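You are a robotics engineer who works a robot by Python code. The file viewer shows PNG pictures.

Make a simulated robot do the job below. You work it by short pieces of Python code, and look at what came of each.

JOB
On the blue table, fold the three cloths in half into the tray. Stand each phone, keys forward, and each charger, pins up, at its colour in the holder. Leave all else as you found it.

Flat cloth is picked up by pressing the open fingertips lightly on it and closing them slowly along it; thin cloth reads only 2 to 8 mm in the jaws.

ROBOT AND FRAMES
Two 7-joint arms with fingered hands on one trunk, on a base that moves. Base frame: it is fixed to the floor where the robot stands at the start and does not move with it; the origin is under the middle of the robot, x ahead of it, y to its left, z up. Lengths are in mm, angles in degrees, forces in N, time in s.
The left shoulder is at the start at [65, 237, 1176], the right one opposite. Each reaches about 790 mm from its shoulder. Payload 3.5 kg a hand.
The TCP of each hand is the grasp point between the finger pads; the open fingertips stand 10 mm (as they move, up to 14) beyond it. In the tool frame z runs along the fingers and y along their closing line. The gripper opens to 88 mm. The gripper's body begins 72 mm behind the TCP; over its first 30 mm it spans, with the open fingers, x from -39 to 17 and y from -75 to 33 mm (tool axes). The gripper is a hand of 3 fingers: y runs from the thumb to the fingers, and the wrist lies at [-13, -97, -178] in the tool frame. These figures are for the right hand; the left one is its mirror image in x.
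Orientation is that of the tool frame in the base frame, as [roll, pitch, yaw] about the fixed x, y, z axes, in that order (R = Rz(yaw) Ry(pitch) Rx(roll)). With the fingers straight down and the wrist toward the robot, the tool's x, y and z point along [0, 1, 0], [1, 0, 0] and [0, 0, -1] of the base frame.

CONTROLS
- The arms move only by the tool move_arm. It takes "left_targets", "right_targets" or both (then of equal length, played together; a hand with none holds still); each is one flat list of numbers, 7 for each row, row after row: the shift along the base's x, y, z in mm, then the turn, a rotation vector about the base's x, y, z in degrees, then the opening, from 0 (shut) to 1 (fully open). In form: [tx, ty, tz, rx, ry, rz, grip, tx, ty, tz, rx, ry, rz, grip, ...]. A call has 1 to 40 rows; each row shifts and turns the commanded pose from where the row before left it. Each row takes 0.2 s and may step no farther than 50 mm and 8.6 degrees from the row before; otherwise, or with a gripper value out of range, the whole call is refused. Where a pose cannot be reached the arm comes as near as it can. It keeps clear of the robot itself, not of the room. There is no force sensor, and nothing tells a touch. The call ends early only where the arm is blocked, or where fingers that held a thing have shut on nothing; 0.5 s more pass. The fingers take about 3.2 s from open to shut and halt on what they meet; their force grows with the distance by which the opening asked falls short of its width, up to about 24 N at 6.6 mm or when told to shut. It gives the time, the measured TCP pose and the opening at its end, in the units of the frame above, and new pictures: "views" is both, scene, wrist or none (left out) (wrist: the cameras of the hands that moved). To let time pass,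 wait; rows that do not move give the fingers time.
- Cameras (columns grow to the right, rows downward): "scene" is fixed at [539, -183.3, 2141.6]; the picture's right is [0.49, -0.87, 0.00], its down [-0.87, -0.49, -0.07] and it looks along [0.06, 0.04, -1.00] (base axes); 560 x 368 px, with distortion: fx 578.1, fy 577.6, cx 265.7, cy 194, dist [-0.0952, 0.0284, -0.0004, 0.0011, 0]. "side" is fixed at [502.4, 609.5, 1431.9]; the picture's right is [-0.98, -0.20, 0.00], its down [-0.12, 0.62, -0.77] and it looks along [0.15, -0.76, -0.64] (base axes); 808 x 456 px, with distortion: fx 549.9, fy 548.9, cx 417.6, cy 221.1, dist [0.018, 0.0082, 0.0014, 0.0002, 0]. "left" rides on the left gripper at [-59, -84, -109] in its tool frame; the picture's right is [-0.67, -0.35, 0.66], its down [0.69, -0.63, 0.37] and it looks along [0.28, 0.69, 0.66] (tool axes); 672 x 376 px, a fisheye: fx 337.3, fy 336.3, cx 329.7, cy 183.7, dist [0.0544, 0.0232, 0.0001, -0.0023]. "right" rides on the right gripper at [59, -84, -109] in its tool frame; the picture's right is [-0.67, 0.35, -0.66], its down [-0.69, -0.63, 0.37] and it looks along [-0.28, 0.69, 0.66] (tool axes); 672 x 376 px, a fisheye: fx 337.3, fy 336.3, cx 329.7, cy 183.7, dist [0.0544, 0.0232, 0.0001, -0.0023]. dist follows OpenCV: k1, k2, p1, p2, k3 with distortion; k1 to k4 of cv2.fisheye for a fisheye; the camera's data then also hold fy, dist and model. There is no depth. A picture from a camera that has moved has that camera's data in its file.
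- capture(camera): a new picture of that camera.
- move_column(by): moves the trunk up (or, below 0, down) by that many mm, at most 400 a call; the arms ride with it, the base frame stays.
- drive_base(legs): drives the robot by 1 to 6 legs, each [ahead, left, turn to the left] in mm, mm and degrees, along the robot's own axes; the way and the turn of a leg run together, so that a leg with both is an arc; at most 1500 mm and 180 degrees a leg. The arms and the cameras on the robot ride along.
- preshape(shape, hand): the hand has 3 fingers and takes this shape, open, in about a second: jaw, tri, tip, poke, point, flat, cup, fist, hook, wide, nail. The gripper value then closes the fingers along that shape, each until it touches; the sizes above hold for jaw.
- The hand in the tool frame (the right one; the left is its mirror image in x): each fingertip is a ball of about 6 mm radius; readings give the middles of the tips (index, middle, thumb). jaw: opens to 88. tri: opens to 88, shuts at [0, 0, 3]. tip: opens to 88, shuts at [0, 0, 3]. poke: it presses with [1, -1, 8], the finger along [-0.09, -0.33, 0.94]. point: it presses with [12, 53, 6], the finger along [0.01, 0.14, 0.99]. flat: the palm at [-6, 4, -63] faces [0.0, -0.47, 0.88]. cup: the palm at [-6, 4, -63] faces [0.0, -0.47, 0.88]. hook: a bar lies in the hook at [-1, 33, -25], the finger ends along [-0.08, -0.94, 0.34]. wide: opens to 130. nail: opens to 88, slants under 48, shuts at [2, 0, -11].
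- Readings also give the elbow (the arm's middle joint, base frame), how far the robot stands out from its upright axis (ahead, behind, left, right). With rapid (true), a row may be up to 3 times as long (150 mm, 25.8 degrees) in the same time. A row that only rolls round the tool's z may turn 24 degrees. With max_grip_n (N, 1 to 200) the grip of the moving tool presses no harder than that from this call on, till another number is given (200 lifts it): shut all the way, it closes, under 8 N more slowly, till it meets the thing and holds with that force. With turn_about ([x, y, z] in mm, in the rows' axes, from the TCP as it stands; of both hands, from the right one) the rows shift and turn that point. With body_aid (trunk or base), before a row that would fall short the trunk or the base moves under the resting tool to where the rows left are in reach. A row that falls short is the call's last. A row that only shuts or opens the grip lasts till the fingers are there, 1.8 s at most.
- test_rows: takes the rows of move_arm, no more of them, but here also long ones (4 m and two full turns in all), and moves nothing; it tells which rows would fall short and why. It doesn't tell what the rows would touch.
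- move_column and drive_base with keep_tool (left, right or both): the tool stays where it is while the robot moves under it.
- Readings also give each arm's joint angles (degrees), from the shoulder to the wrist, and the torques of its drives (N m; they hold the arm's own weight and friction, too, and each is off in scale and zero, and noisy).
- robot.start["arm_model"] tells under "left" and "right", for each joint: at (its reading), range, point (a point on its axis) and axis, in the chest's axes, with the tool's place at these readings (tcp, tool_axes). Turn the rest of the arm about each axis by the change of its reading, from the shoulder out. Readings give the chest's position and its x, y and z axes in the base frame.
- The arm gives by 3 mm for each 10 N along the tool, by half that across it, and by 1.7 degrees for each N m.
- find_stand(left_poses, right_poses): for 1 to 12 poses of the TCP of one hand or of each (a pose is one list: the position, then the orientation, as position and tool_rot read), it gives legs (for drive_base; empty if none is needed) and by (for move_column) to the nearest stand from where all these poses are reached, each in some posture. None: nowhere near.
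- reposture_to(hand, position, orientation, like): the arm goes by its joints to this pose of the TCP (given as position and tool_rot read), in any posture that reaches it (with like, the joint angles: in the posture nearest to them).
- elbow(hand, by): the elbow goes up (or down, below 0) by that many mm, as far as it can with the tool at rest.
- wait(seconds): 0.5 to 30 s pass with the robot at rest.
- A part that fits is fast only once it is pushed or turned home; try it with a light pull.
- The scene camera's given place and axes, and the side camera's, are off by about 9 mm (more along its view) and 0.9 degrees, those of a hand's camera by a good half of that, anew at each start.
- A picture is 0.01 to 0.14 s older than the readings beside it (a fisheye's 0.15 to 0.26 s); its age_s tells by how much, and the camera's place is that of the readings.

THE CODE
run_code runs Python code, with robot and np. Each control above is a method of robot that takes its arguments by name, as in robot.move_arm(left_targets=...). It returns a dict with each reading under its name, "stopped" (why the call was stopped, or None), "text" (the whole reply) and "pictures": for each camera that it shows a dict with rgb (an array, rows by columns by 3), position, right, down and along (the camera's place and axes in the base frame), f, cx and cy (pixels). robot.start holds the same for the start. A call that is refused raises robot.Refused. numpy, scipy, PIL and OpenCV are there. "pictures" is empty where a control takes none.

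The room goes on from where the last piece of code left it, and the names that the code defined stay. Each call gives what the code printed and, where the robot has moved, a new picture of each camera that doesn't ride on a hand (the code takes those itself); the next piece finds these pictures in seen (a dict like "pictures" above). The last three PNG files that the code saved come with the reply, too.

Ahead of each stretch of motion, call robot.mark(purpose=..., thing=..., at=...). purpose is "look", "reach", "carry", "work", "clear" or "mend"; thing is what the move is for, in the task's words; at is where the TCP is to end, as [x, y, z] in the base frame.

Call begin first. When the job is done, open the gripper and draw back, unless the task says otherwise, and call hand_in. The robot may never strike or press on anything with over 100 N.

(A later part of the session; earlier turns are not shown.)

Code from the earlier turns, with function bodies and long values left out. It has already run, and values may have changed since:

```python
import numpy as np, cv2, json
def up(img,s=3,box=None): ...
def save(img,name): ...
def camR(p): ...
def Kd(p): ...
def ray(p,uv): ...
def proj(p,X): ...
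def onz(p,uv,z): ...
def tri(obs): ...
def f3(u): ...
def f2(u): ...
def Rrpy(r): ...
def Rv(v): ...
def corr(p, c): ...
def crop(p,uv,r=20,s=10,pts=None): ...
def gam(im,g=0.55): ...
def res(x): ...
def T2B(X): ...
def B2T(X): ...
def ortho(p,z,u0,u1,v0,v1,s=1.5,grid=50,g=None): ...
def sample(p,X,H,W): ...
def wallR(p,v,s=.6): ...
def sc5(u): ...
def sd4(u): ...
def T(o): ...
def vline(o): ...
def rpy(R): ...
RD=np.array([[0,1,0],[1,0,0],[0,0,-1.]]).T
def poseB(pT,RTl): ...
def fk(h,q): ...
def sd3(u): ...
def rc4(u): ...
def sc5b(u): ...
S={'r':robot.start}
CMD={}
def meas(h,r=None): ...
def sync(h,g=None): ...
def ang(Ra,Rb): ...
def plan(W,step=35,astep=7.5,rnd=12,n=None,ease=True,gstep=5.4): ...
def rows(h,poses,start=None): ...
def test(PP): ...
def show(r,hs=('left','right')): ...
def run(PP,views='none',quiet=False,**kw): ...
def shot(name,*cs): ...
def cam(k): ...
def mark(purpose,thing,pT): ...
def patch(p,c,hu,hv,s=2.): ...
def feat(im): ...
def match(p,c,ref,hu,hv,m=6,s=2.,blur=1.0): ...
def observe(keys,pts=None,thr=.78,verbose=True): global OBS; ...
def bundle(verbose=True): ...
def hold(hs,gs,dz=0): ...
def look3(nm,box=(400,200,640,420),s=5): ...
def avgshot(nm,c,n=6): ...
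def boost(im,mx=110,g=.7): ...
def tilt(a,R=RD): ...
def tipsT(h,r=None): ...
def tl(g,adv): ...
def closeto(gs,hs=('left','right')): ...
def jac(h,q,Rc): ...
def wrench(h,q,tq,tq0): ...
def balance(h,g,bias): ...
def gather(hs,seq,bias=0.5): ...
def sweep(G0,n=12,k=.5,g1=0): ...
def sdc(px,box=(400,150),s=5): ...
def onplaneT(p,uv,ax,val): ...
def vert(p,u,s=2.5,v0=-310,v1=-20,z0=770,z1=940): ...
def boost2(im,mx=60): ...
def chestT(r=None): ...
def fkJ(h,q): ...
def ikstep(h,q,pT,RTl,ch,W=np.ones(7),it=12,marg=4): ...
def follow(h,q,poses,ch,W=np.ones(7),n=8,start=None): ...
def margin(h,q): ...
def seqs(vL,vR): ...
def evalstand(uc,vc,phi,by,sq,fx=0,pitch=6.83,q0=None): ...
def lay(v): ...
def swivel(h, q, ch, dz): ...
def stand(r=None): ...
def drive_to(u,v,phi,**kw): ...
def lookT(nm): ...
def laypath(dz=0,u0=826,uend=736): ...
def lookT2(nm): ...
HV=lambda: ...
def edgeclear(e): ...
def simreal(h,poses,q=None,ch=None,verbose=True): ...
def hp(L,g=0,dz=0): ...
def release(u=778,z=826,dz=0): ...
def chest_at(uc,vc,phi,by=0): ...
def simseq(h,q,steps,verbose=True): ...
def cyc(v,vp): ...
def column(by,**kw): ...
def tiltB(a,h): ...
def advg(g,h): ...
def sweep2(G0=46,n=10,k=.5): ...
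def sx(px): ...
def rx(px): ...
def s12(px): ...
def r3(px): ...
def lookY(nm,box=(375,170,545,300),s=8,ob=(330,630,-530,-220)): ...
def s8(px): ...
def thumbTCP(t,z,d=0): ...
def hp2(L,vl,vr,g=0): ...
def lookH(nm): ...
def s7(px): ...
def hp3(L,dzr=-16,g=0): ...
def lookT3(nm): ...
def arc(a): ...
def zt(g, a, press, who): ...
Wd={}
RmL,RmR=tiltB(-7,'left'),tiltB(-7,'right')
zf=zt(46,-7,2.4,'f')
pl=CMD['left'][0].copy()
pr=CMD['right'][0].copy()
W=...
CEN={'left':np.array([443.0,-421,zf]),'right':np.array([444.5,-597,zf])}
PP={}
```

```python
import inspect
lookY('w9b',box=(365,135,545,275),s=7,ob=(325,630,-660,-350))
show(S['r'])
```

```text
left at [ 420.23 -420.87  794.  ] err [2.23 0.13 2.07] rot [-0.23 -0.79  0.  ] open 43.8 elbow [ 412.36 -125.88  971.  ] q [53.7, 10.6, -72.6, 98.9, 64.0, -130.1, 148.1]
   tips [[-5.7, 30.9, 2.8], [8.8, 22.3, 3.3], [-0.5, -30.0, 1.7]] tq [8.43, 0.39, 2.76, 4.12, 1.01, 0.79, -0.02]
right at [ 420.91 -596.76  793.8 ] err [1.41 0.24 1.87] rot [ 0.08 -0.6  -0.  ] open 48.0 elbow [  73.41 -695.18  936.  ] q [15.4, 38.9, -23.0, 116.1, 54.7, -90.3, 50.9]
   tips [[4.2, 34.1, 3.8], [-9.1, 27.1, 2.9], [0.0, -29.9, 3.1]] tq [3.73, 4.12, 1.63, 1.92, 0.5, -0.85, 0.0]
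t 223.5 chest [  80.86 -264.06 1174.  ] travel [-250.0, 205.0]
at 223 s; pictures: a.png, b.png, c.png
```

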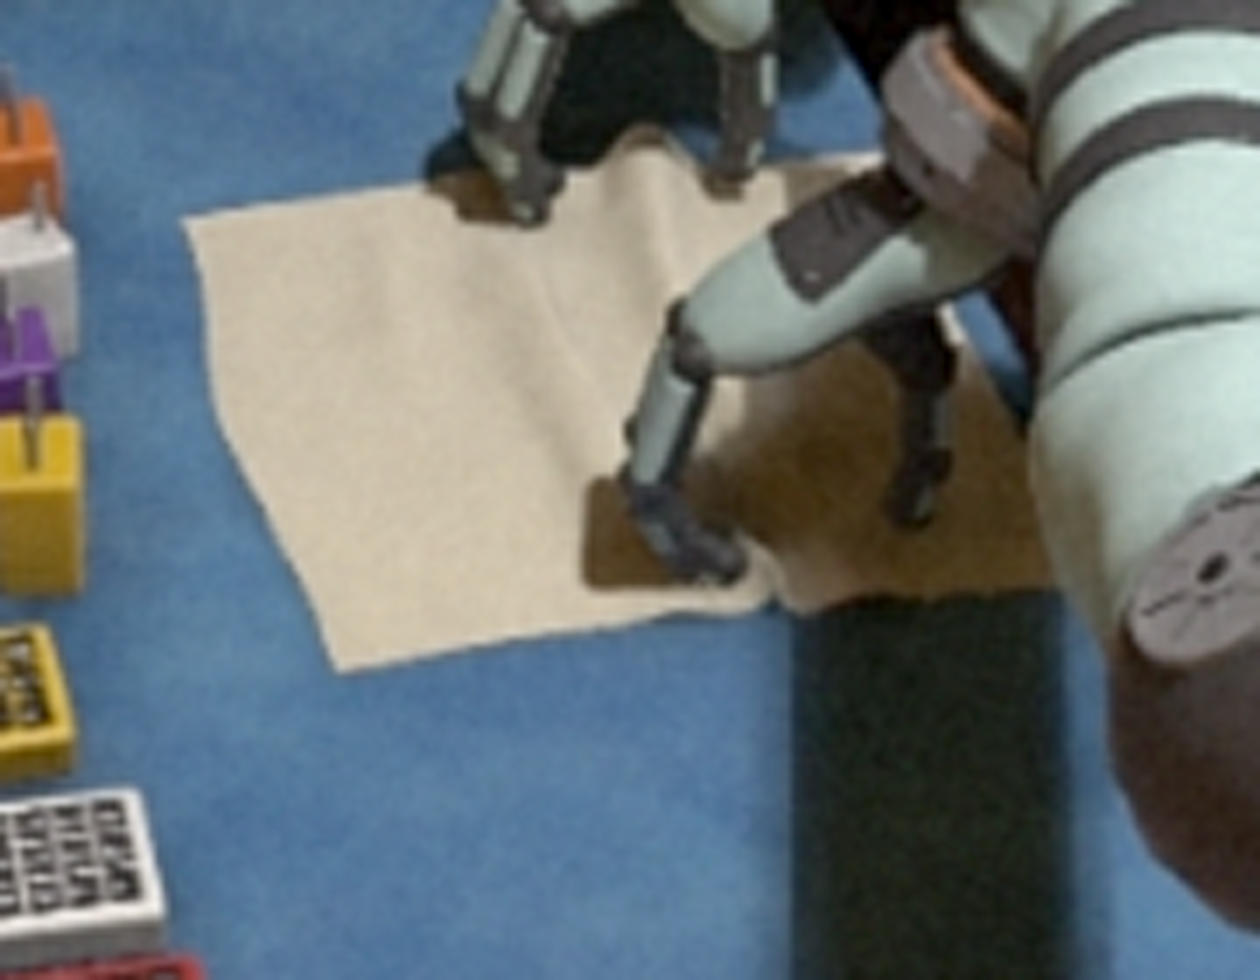

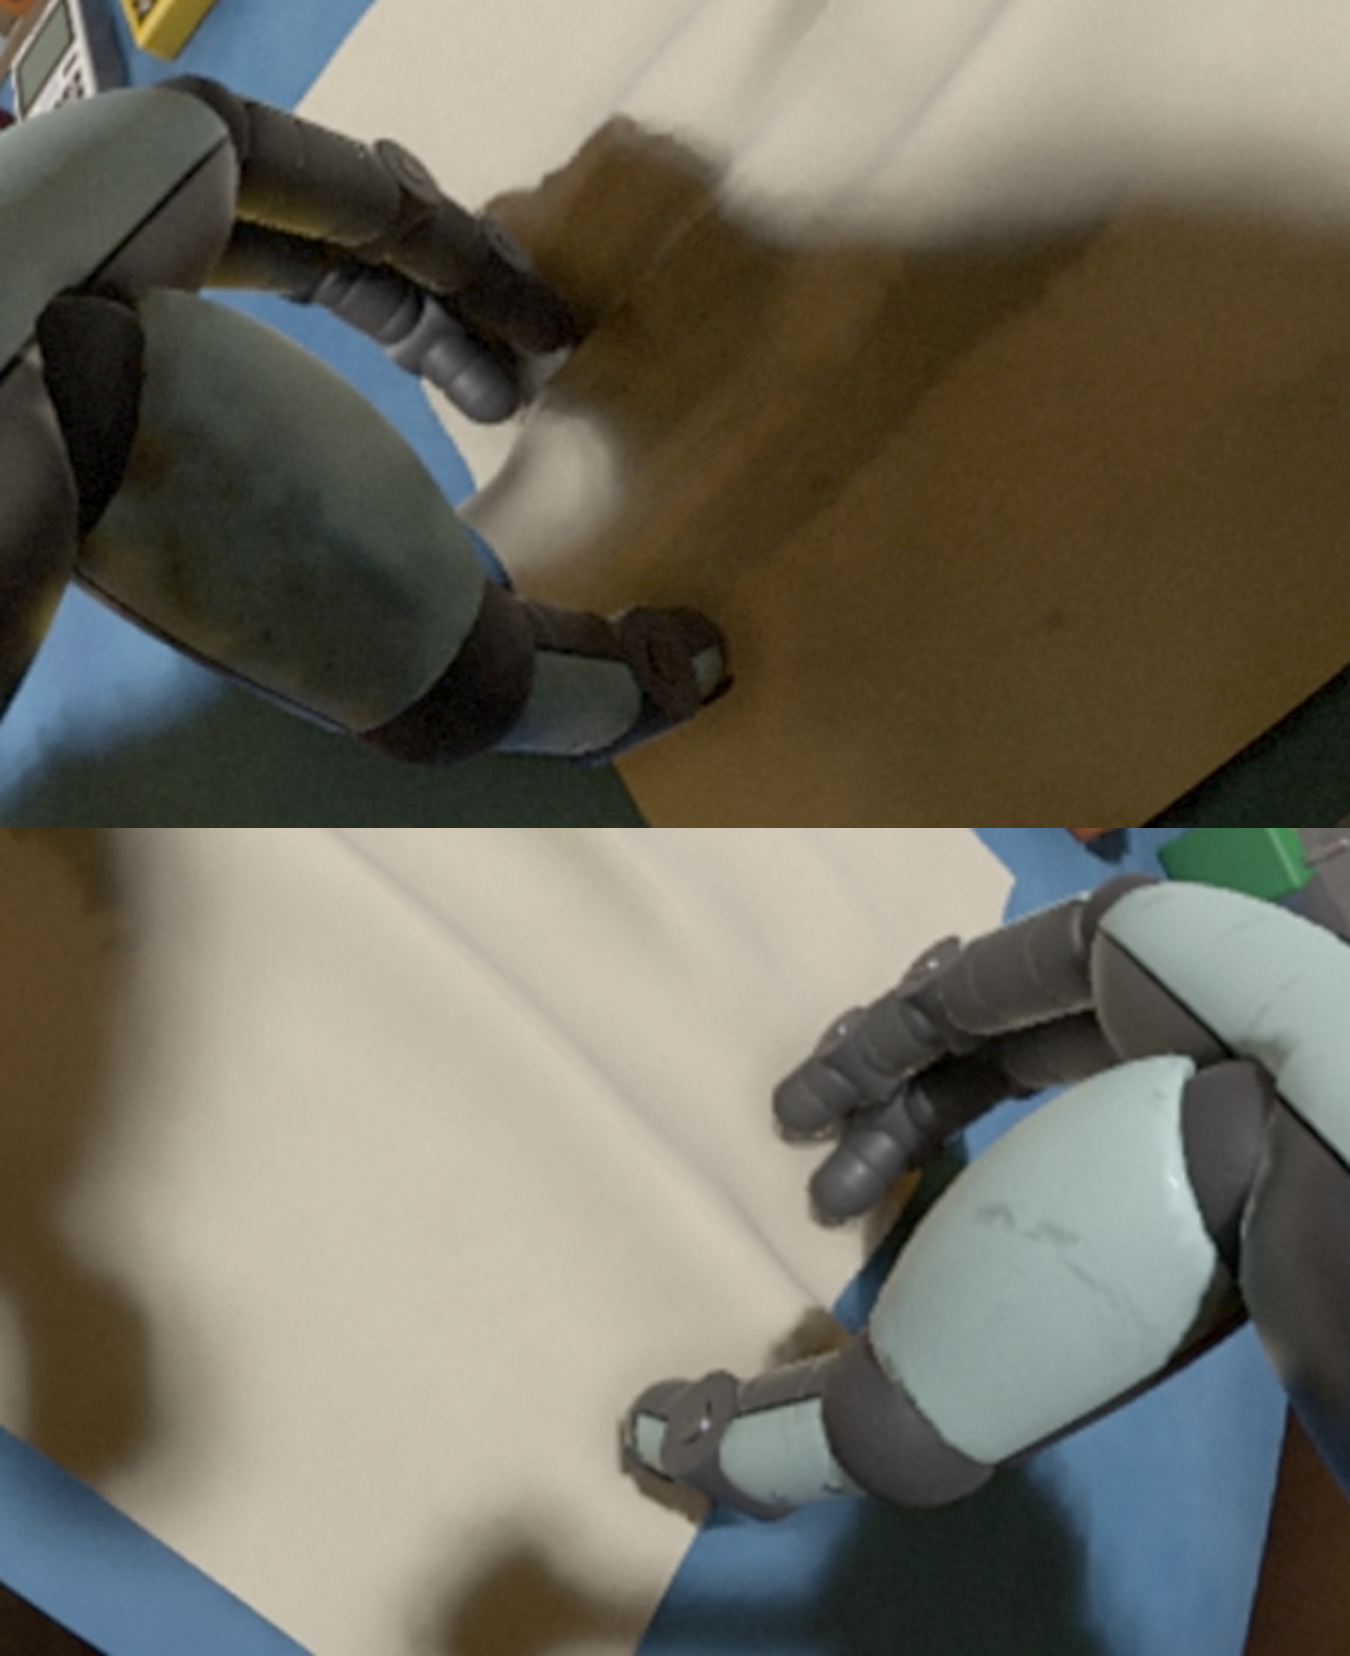

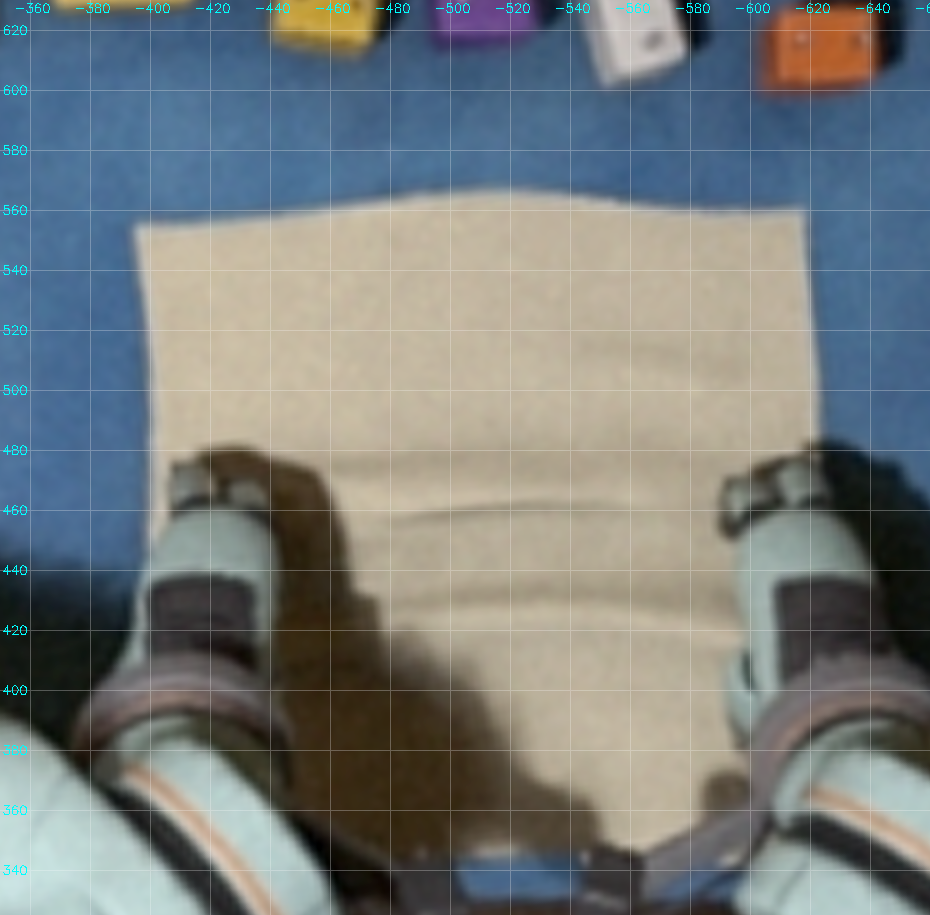

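```python
zf=791.93
mark('mend','white cloth',(470,-509,792))
W={'left':[((420,-421,zf+8),tiltB(-7,'left'),46),((440,-421,zf+8),tiltB(-7,'left'),46),((443,-421,zf),tiltB(-7,'left'),46)],
   'right':[((422,-597,zf+8),tiltB(-7,'right'),46),((444,-597,zf+8),tiltB(-7,'right'),46),((447,-597,zf),tiltB(-7,'right'),46)]}
print(np.abs(tiltB(-7,'left')-CMD['left'][1]).max())
P1=plan(W,step=[10,14,6])
for h,u,v,d in (('left',443,-421,31),('right',447,-597,26)):
    P1[h]+=[(np.array([u+d*k,v,zf]),tiltB(-7,h),46) for k in (0,.1,.3,.52,.74,.92,1)]
r=run(P1)
lookY('w10',box=(365,135,545,275),s=7,ob=(325,630,-660,-350))
```

```text
0.0
left at [ 473.49 -421.58  794.1 ] err [-0.51 -0.58  2.17] rot [-0.21 -0.39 -0.1 ] open 45.8 elbow [ 432.53 -119.14  991.  ] q [57.8, 14.0, -70.5, 92.9, 61.9, -118.6, 137.3]
   tips [[-5.3, 28.9, 2.5], [8.2, 28.7, 2.9], [-0.5, -30.0, 1.7]] tq [12.36, 4.9, 3.88, 2.03, -0.68, -0.52, 0.09]
right at [ 471.9  -597.17  793.8 ] err [-1.1  -0.17  1.87] rot [ 0.09 -0.3  -0.  ] open 46.0 elbow [ 124.42 -687.25  937.  ] q [24.3, 35.1, -24.7, 105.6, 55.6, -90.0, 48.9]
   tips [[5.5, 28.2, 4.1], [-8.4, 28.2, 3.3], [0.0, -29.9, 3.1]] tq [8.01, 3.26, 2.97, 2.35, -0.17, 0.39, 0.06]
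t 226.6 chest [  79.22 -264.35 1173.  ] travel [-250.0, 205.0]
at 227 s; pictures: scene, side, a.png, b.png, c.png
```

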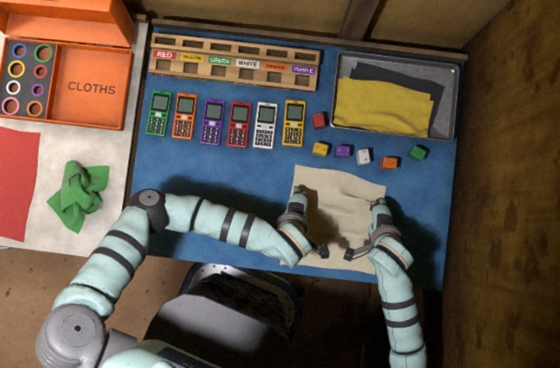

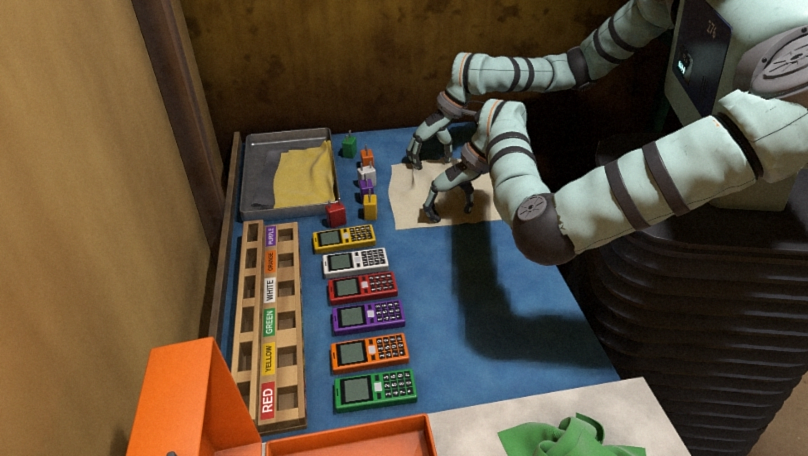

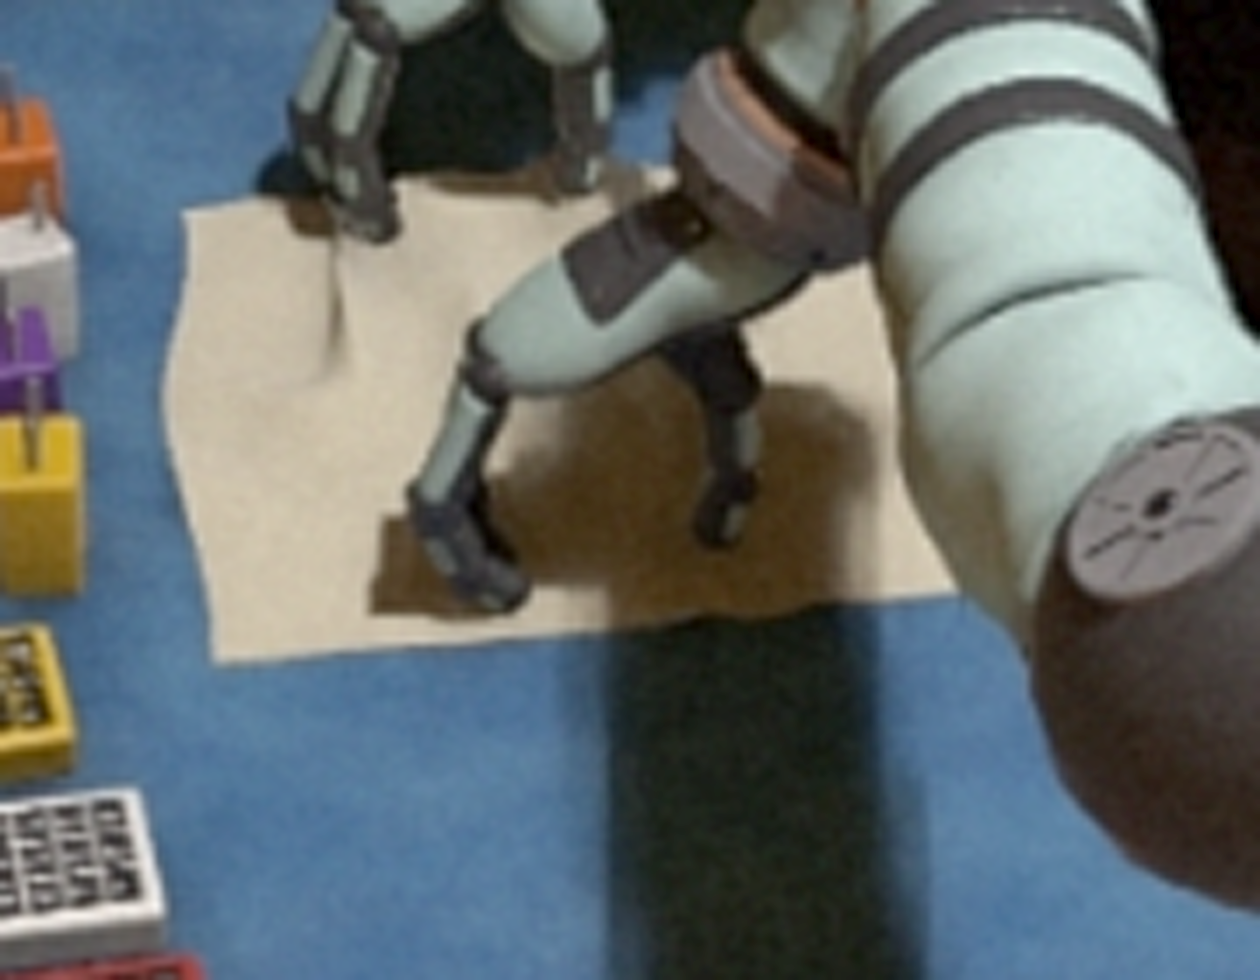

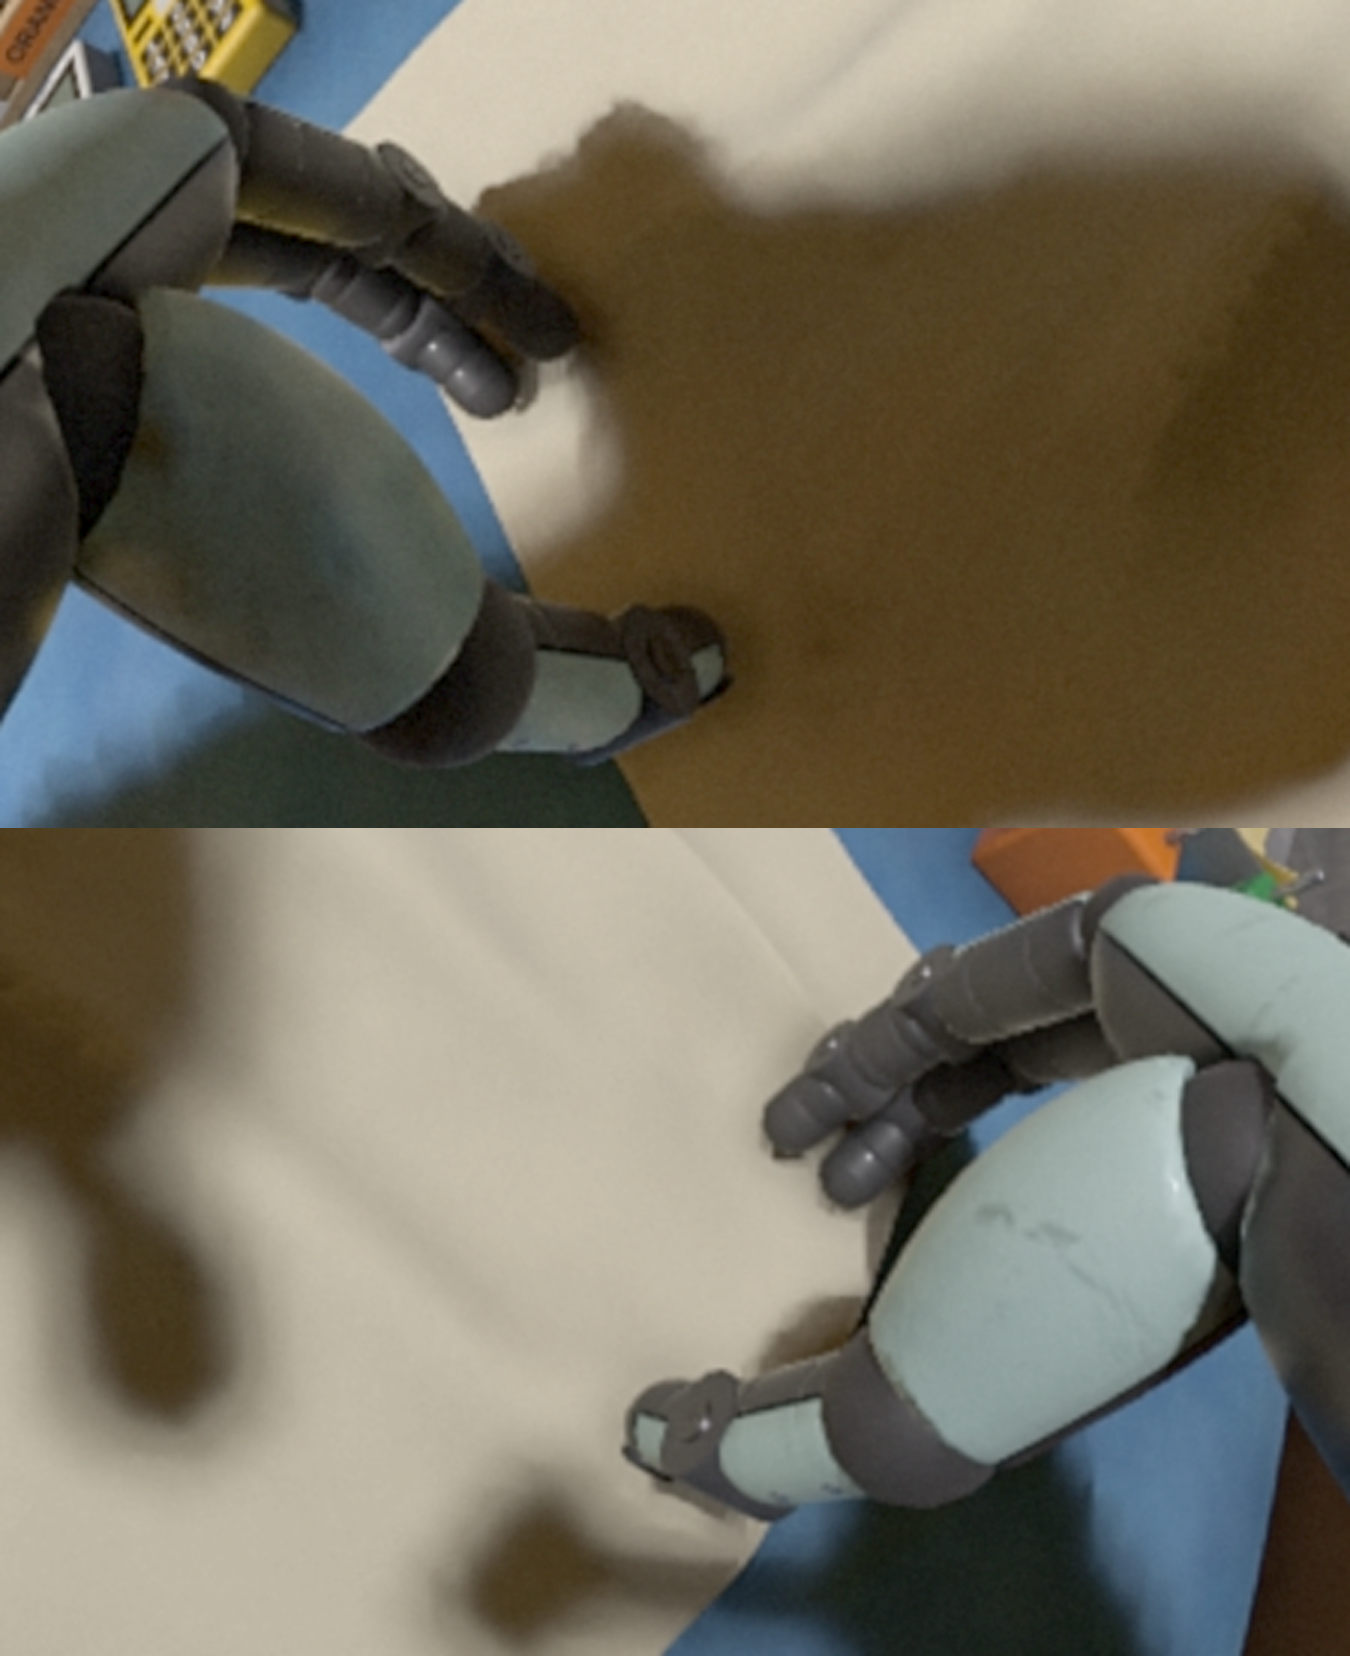

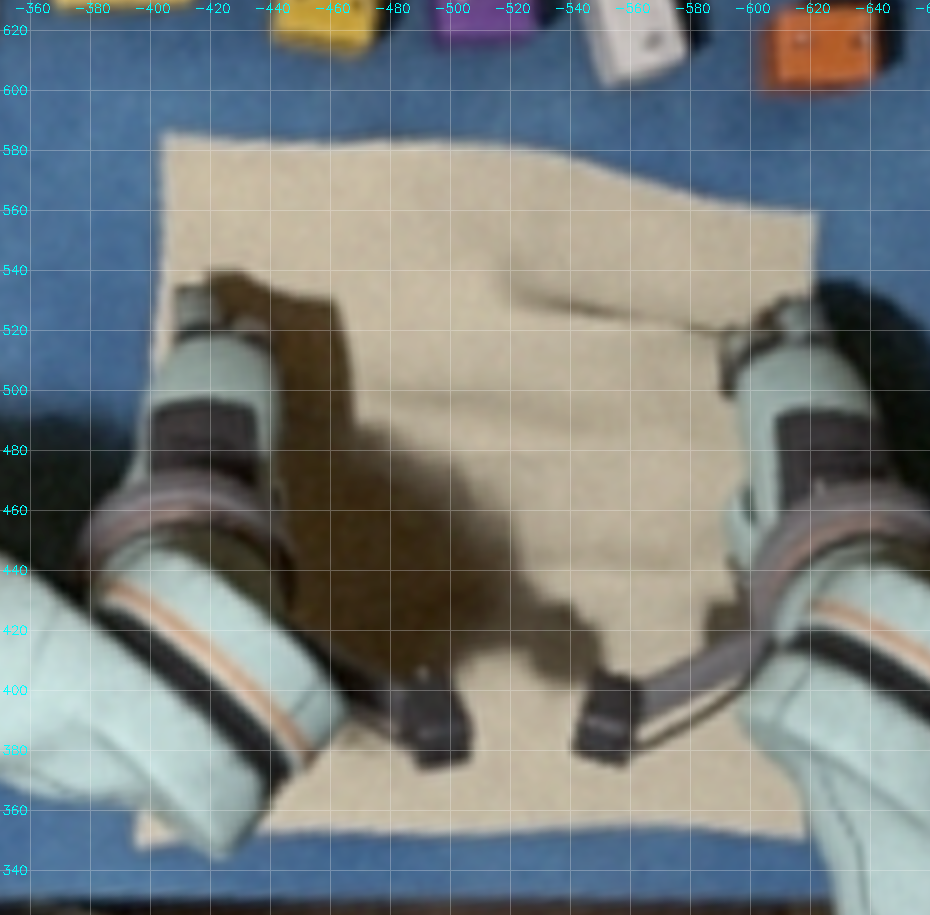

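```python
mark('reach','white cloth',(455,-509,790))
P={}
for h,u0,v in (('left',474,-421),('right',473,-597)):
    L=[]
    for g,a,du in ((46,-5.5,-1),(42,-4,-4),(37,-3.5,-7),(32,-3.5,-10),(27,-3.5,-13),(24,-3.5,-15)):
        L.append((np.array([u0+du,v,zt(g,a,2.4,'f')]),tiltB(a,h),g))
    P[h]=L
r=run(P)
lookY('w11',box=(365,135,545,275),s=7,ob=(325,630,-660,-350))
```

```text
left at [ 462.02 -421.01  792.  ] err [ 3.02 -0.01  2.5 ] rot [-0.04 -1.   -0.2 ] open 35.8 elbow [ 425.06 -121.44  982.  ] q [56.3, 12.7, -72.7, 95.2, 58.7, -123.0, 142.0]
   tips [[-5.5, 15.0, 2.3], [7.7, 39.4, 1.7], [-0.6, -15.6, 1.2]] tq [8.69, -0.48, 2.24, 3.49, 1.48, 1.03, 0.0]
right at [ 457.97 -597.3   790.1 ] err [-0.03 -0.3   0.6 ] rot [0.1 0.1 0.1] open 21.2 elbow [  98.96 -688.52  933.  ] q [19.7, 36.4, -24.1, 109.9, 51.6, -85.5, 47.8]
   tips [[5.5, 13.5, 1.2], [-8.7, 15.5, 2.7], [0.7, -13.5, 2.3]] tq [6.54, 4.12, 3.24, 3.36, 0.02, 0.27, 0.09]
t 228.3 chest [  81.11 -264.49 1173.  ] travel [-250.0, 205.0]
at 228 s; pictures: scene, side, a.png, b.png, c.png
```

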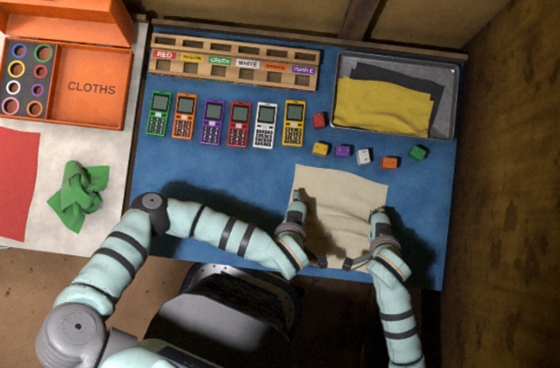

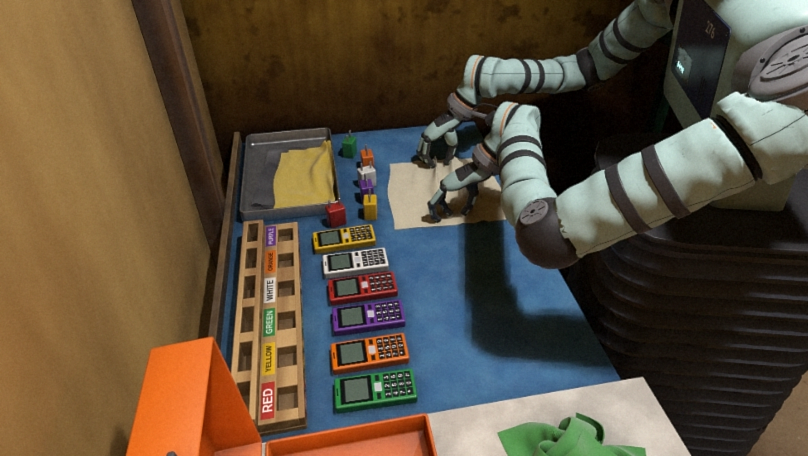

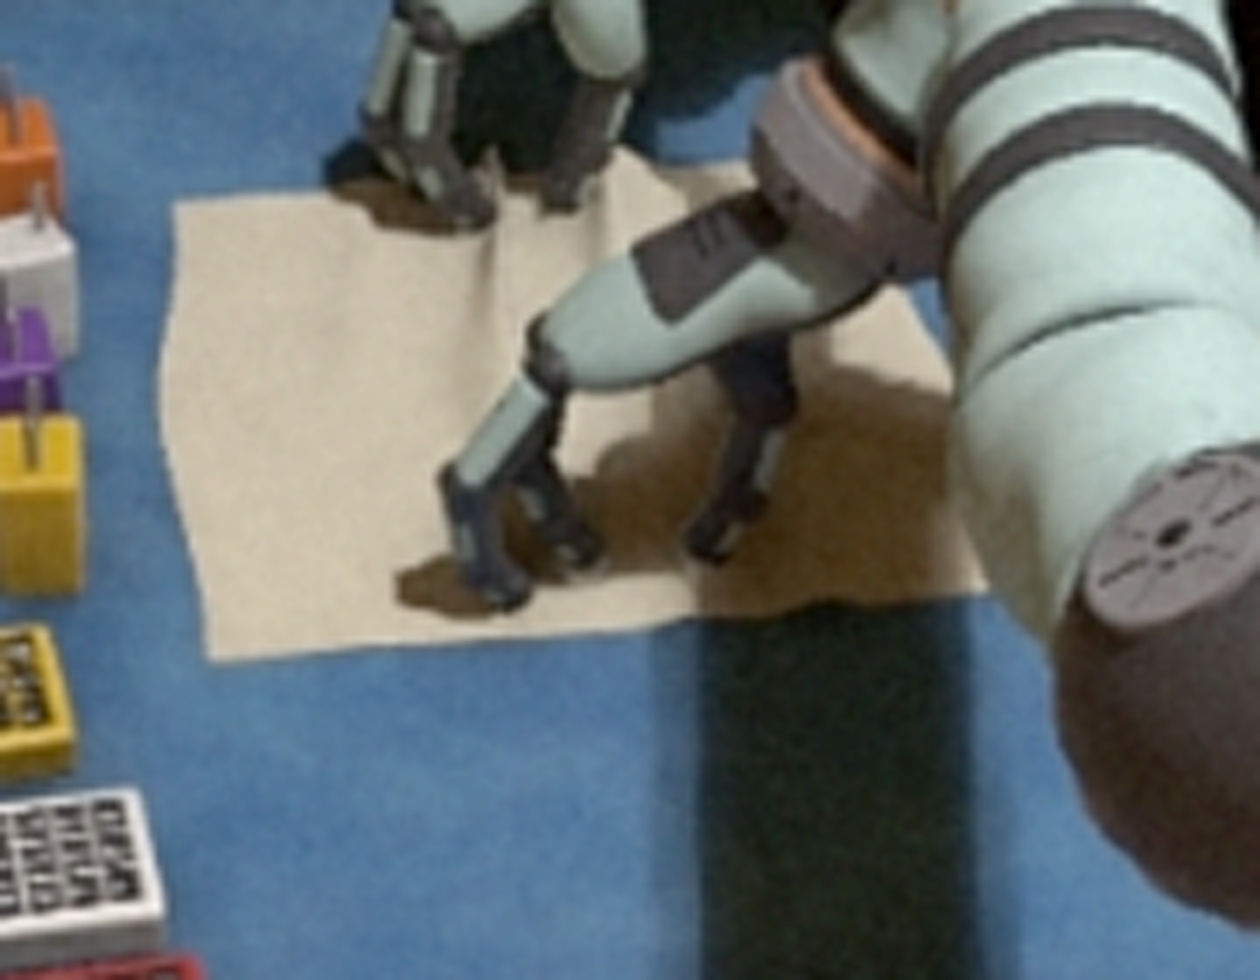

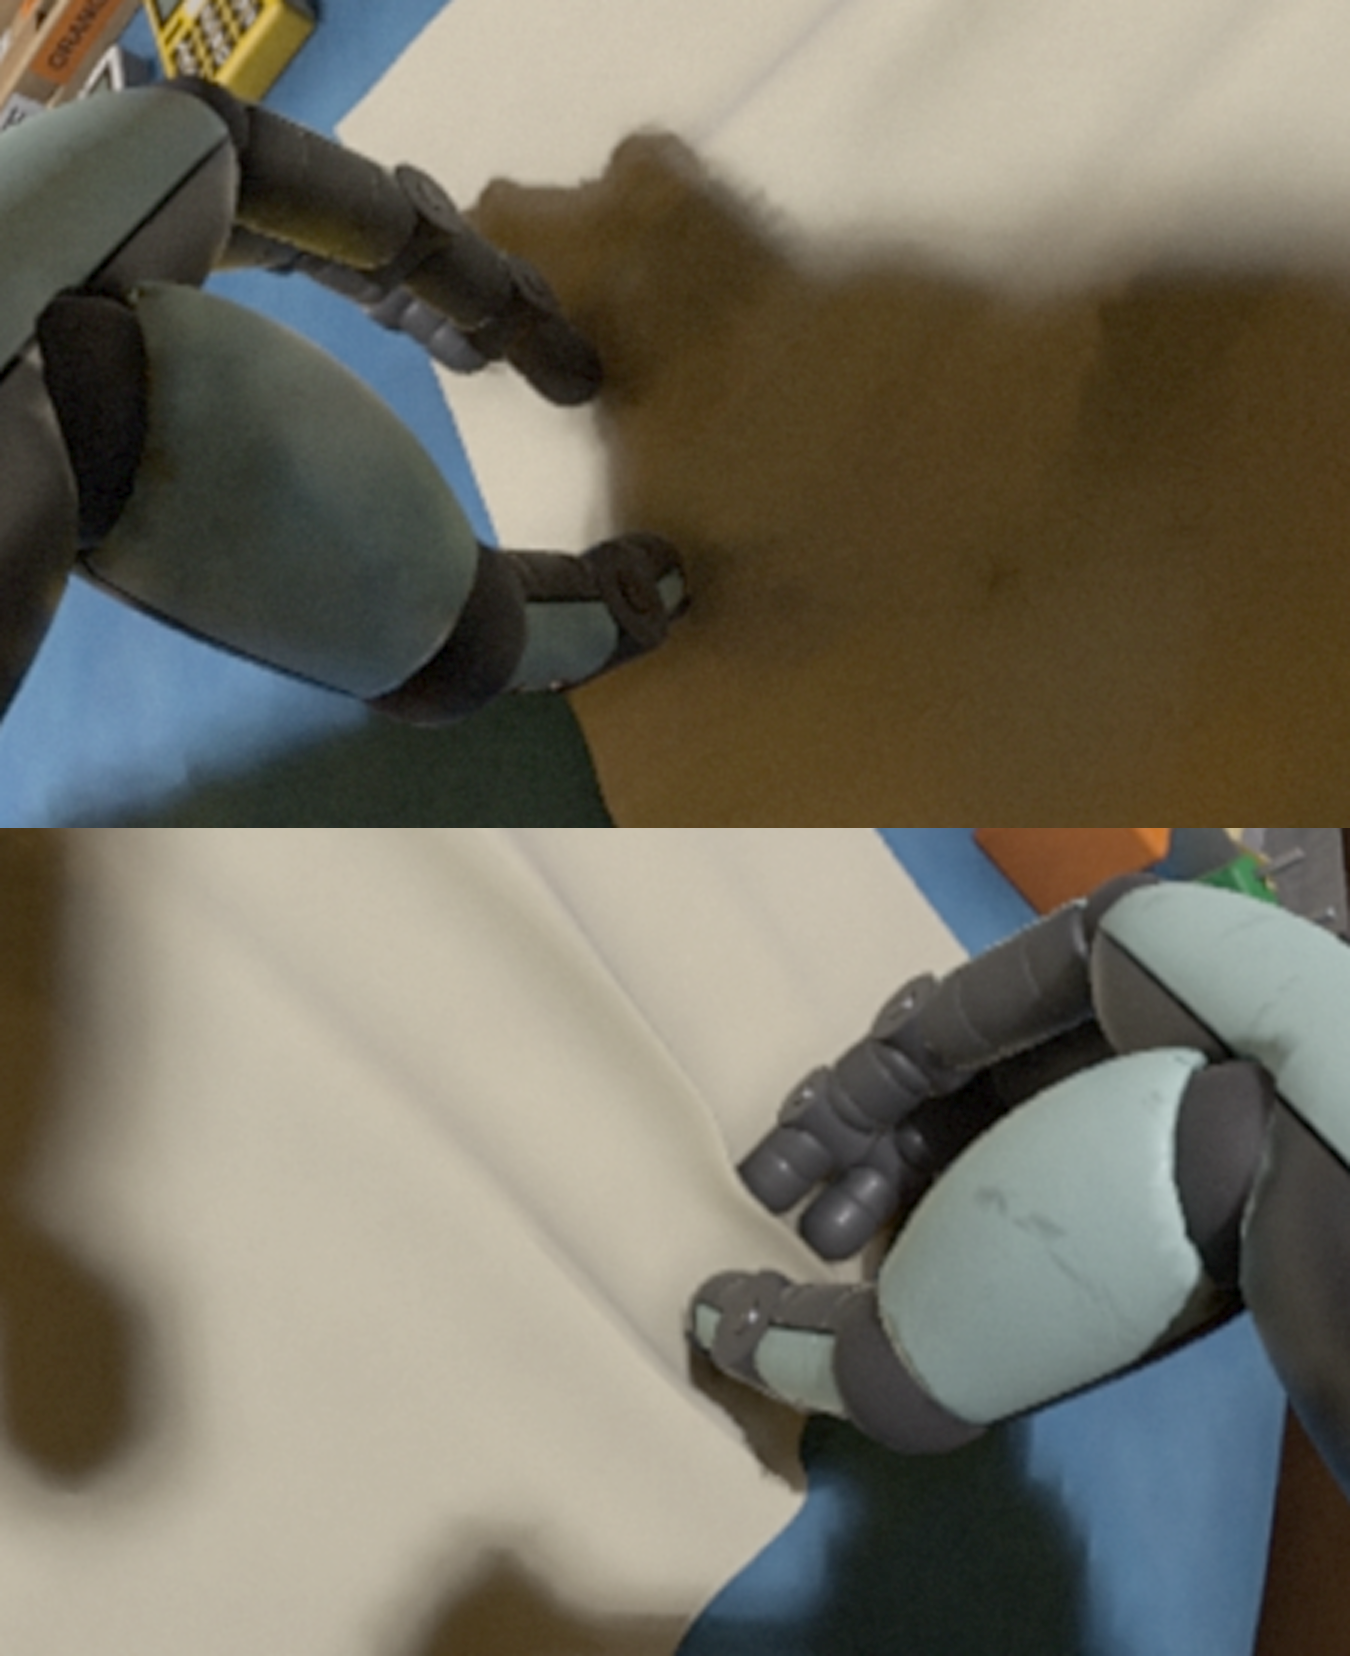

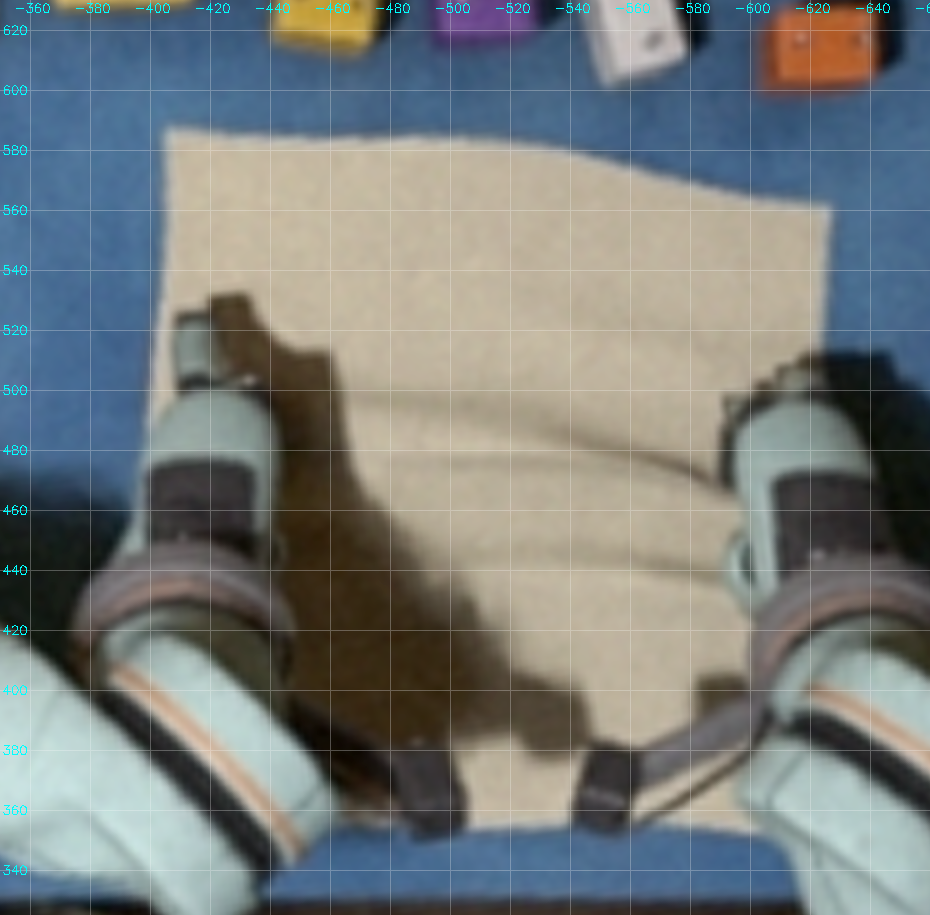

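```python
h='left';v=-421
L=[]
for g,a,u,pr in ((32,-3.5,462,2.2),(41,-3.5,465,2.1),(50,-3.5,468,2.0),(50,-3.5,467,1.9),(50,-3.5,462,1.9),(50,-3.5,455,1.9),(50,-3.5,448,1.9),(50,-3.5,441,1.9),(50,-3.5,437,1.9)):
    L.append((np.array([u,v,zt(g,a,pr,'f')]),tiltB(a,h),g))
r=run({h:L})
lookY('w12',box=(365,135,545,275),s=7,ob=(325,630,-660,-350))
```

```text
left at [ 440.17 -420.65  793.  ] err [3.17 0.35 2.21] rot [-0.03 -0.9  -0.1 ] open 50.8 elbow [ 417.6  -123.74  975.  ] q [54.8, 11.4, -73.4, 97.5, 60.1, -127.8, 146.3]
   tips [[-5.3, 30.9, 2.8], [8.7, 32.9, 3.1], [-0.5, -32.1, 1.4]] tq [8.4, -1.73, 1.65, 4.22, 1.62, 1.2, 0.11]
t 231.2 chest [  81.05 -264.14 1173.3 ] travel [-250.0, 205.0]
at 231 s; pictures: scene, side, a.png, b.png, c.png
```

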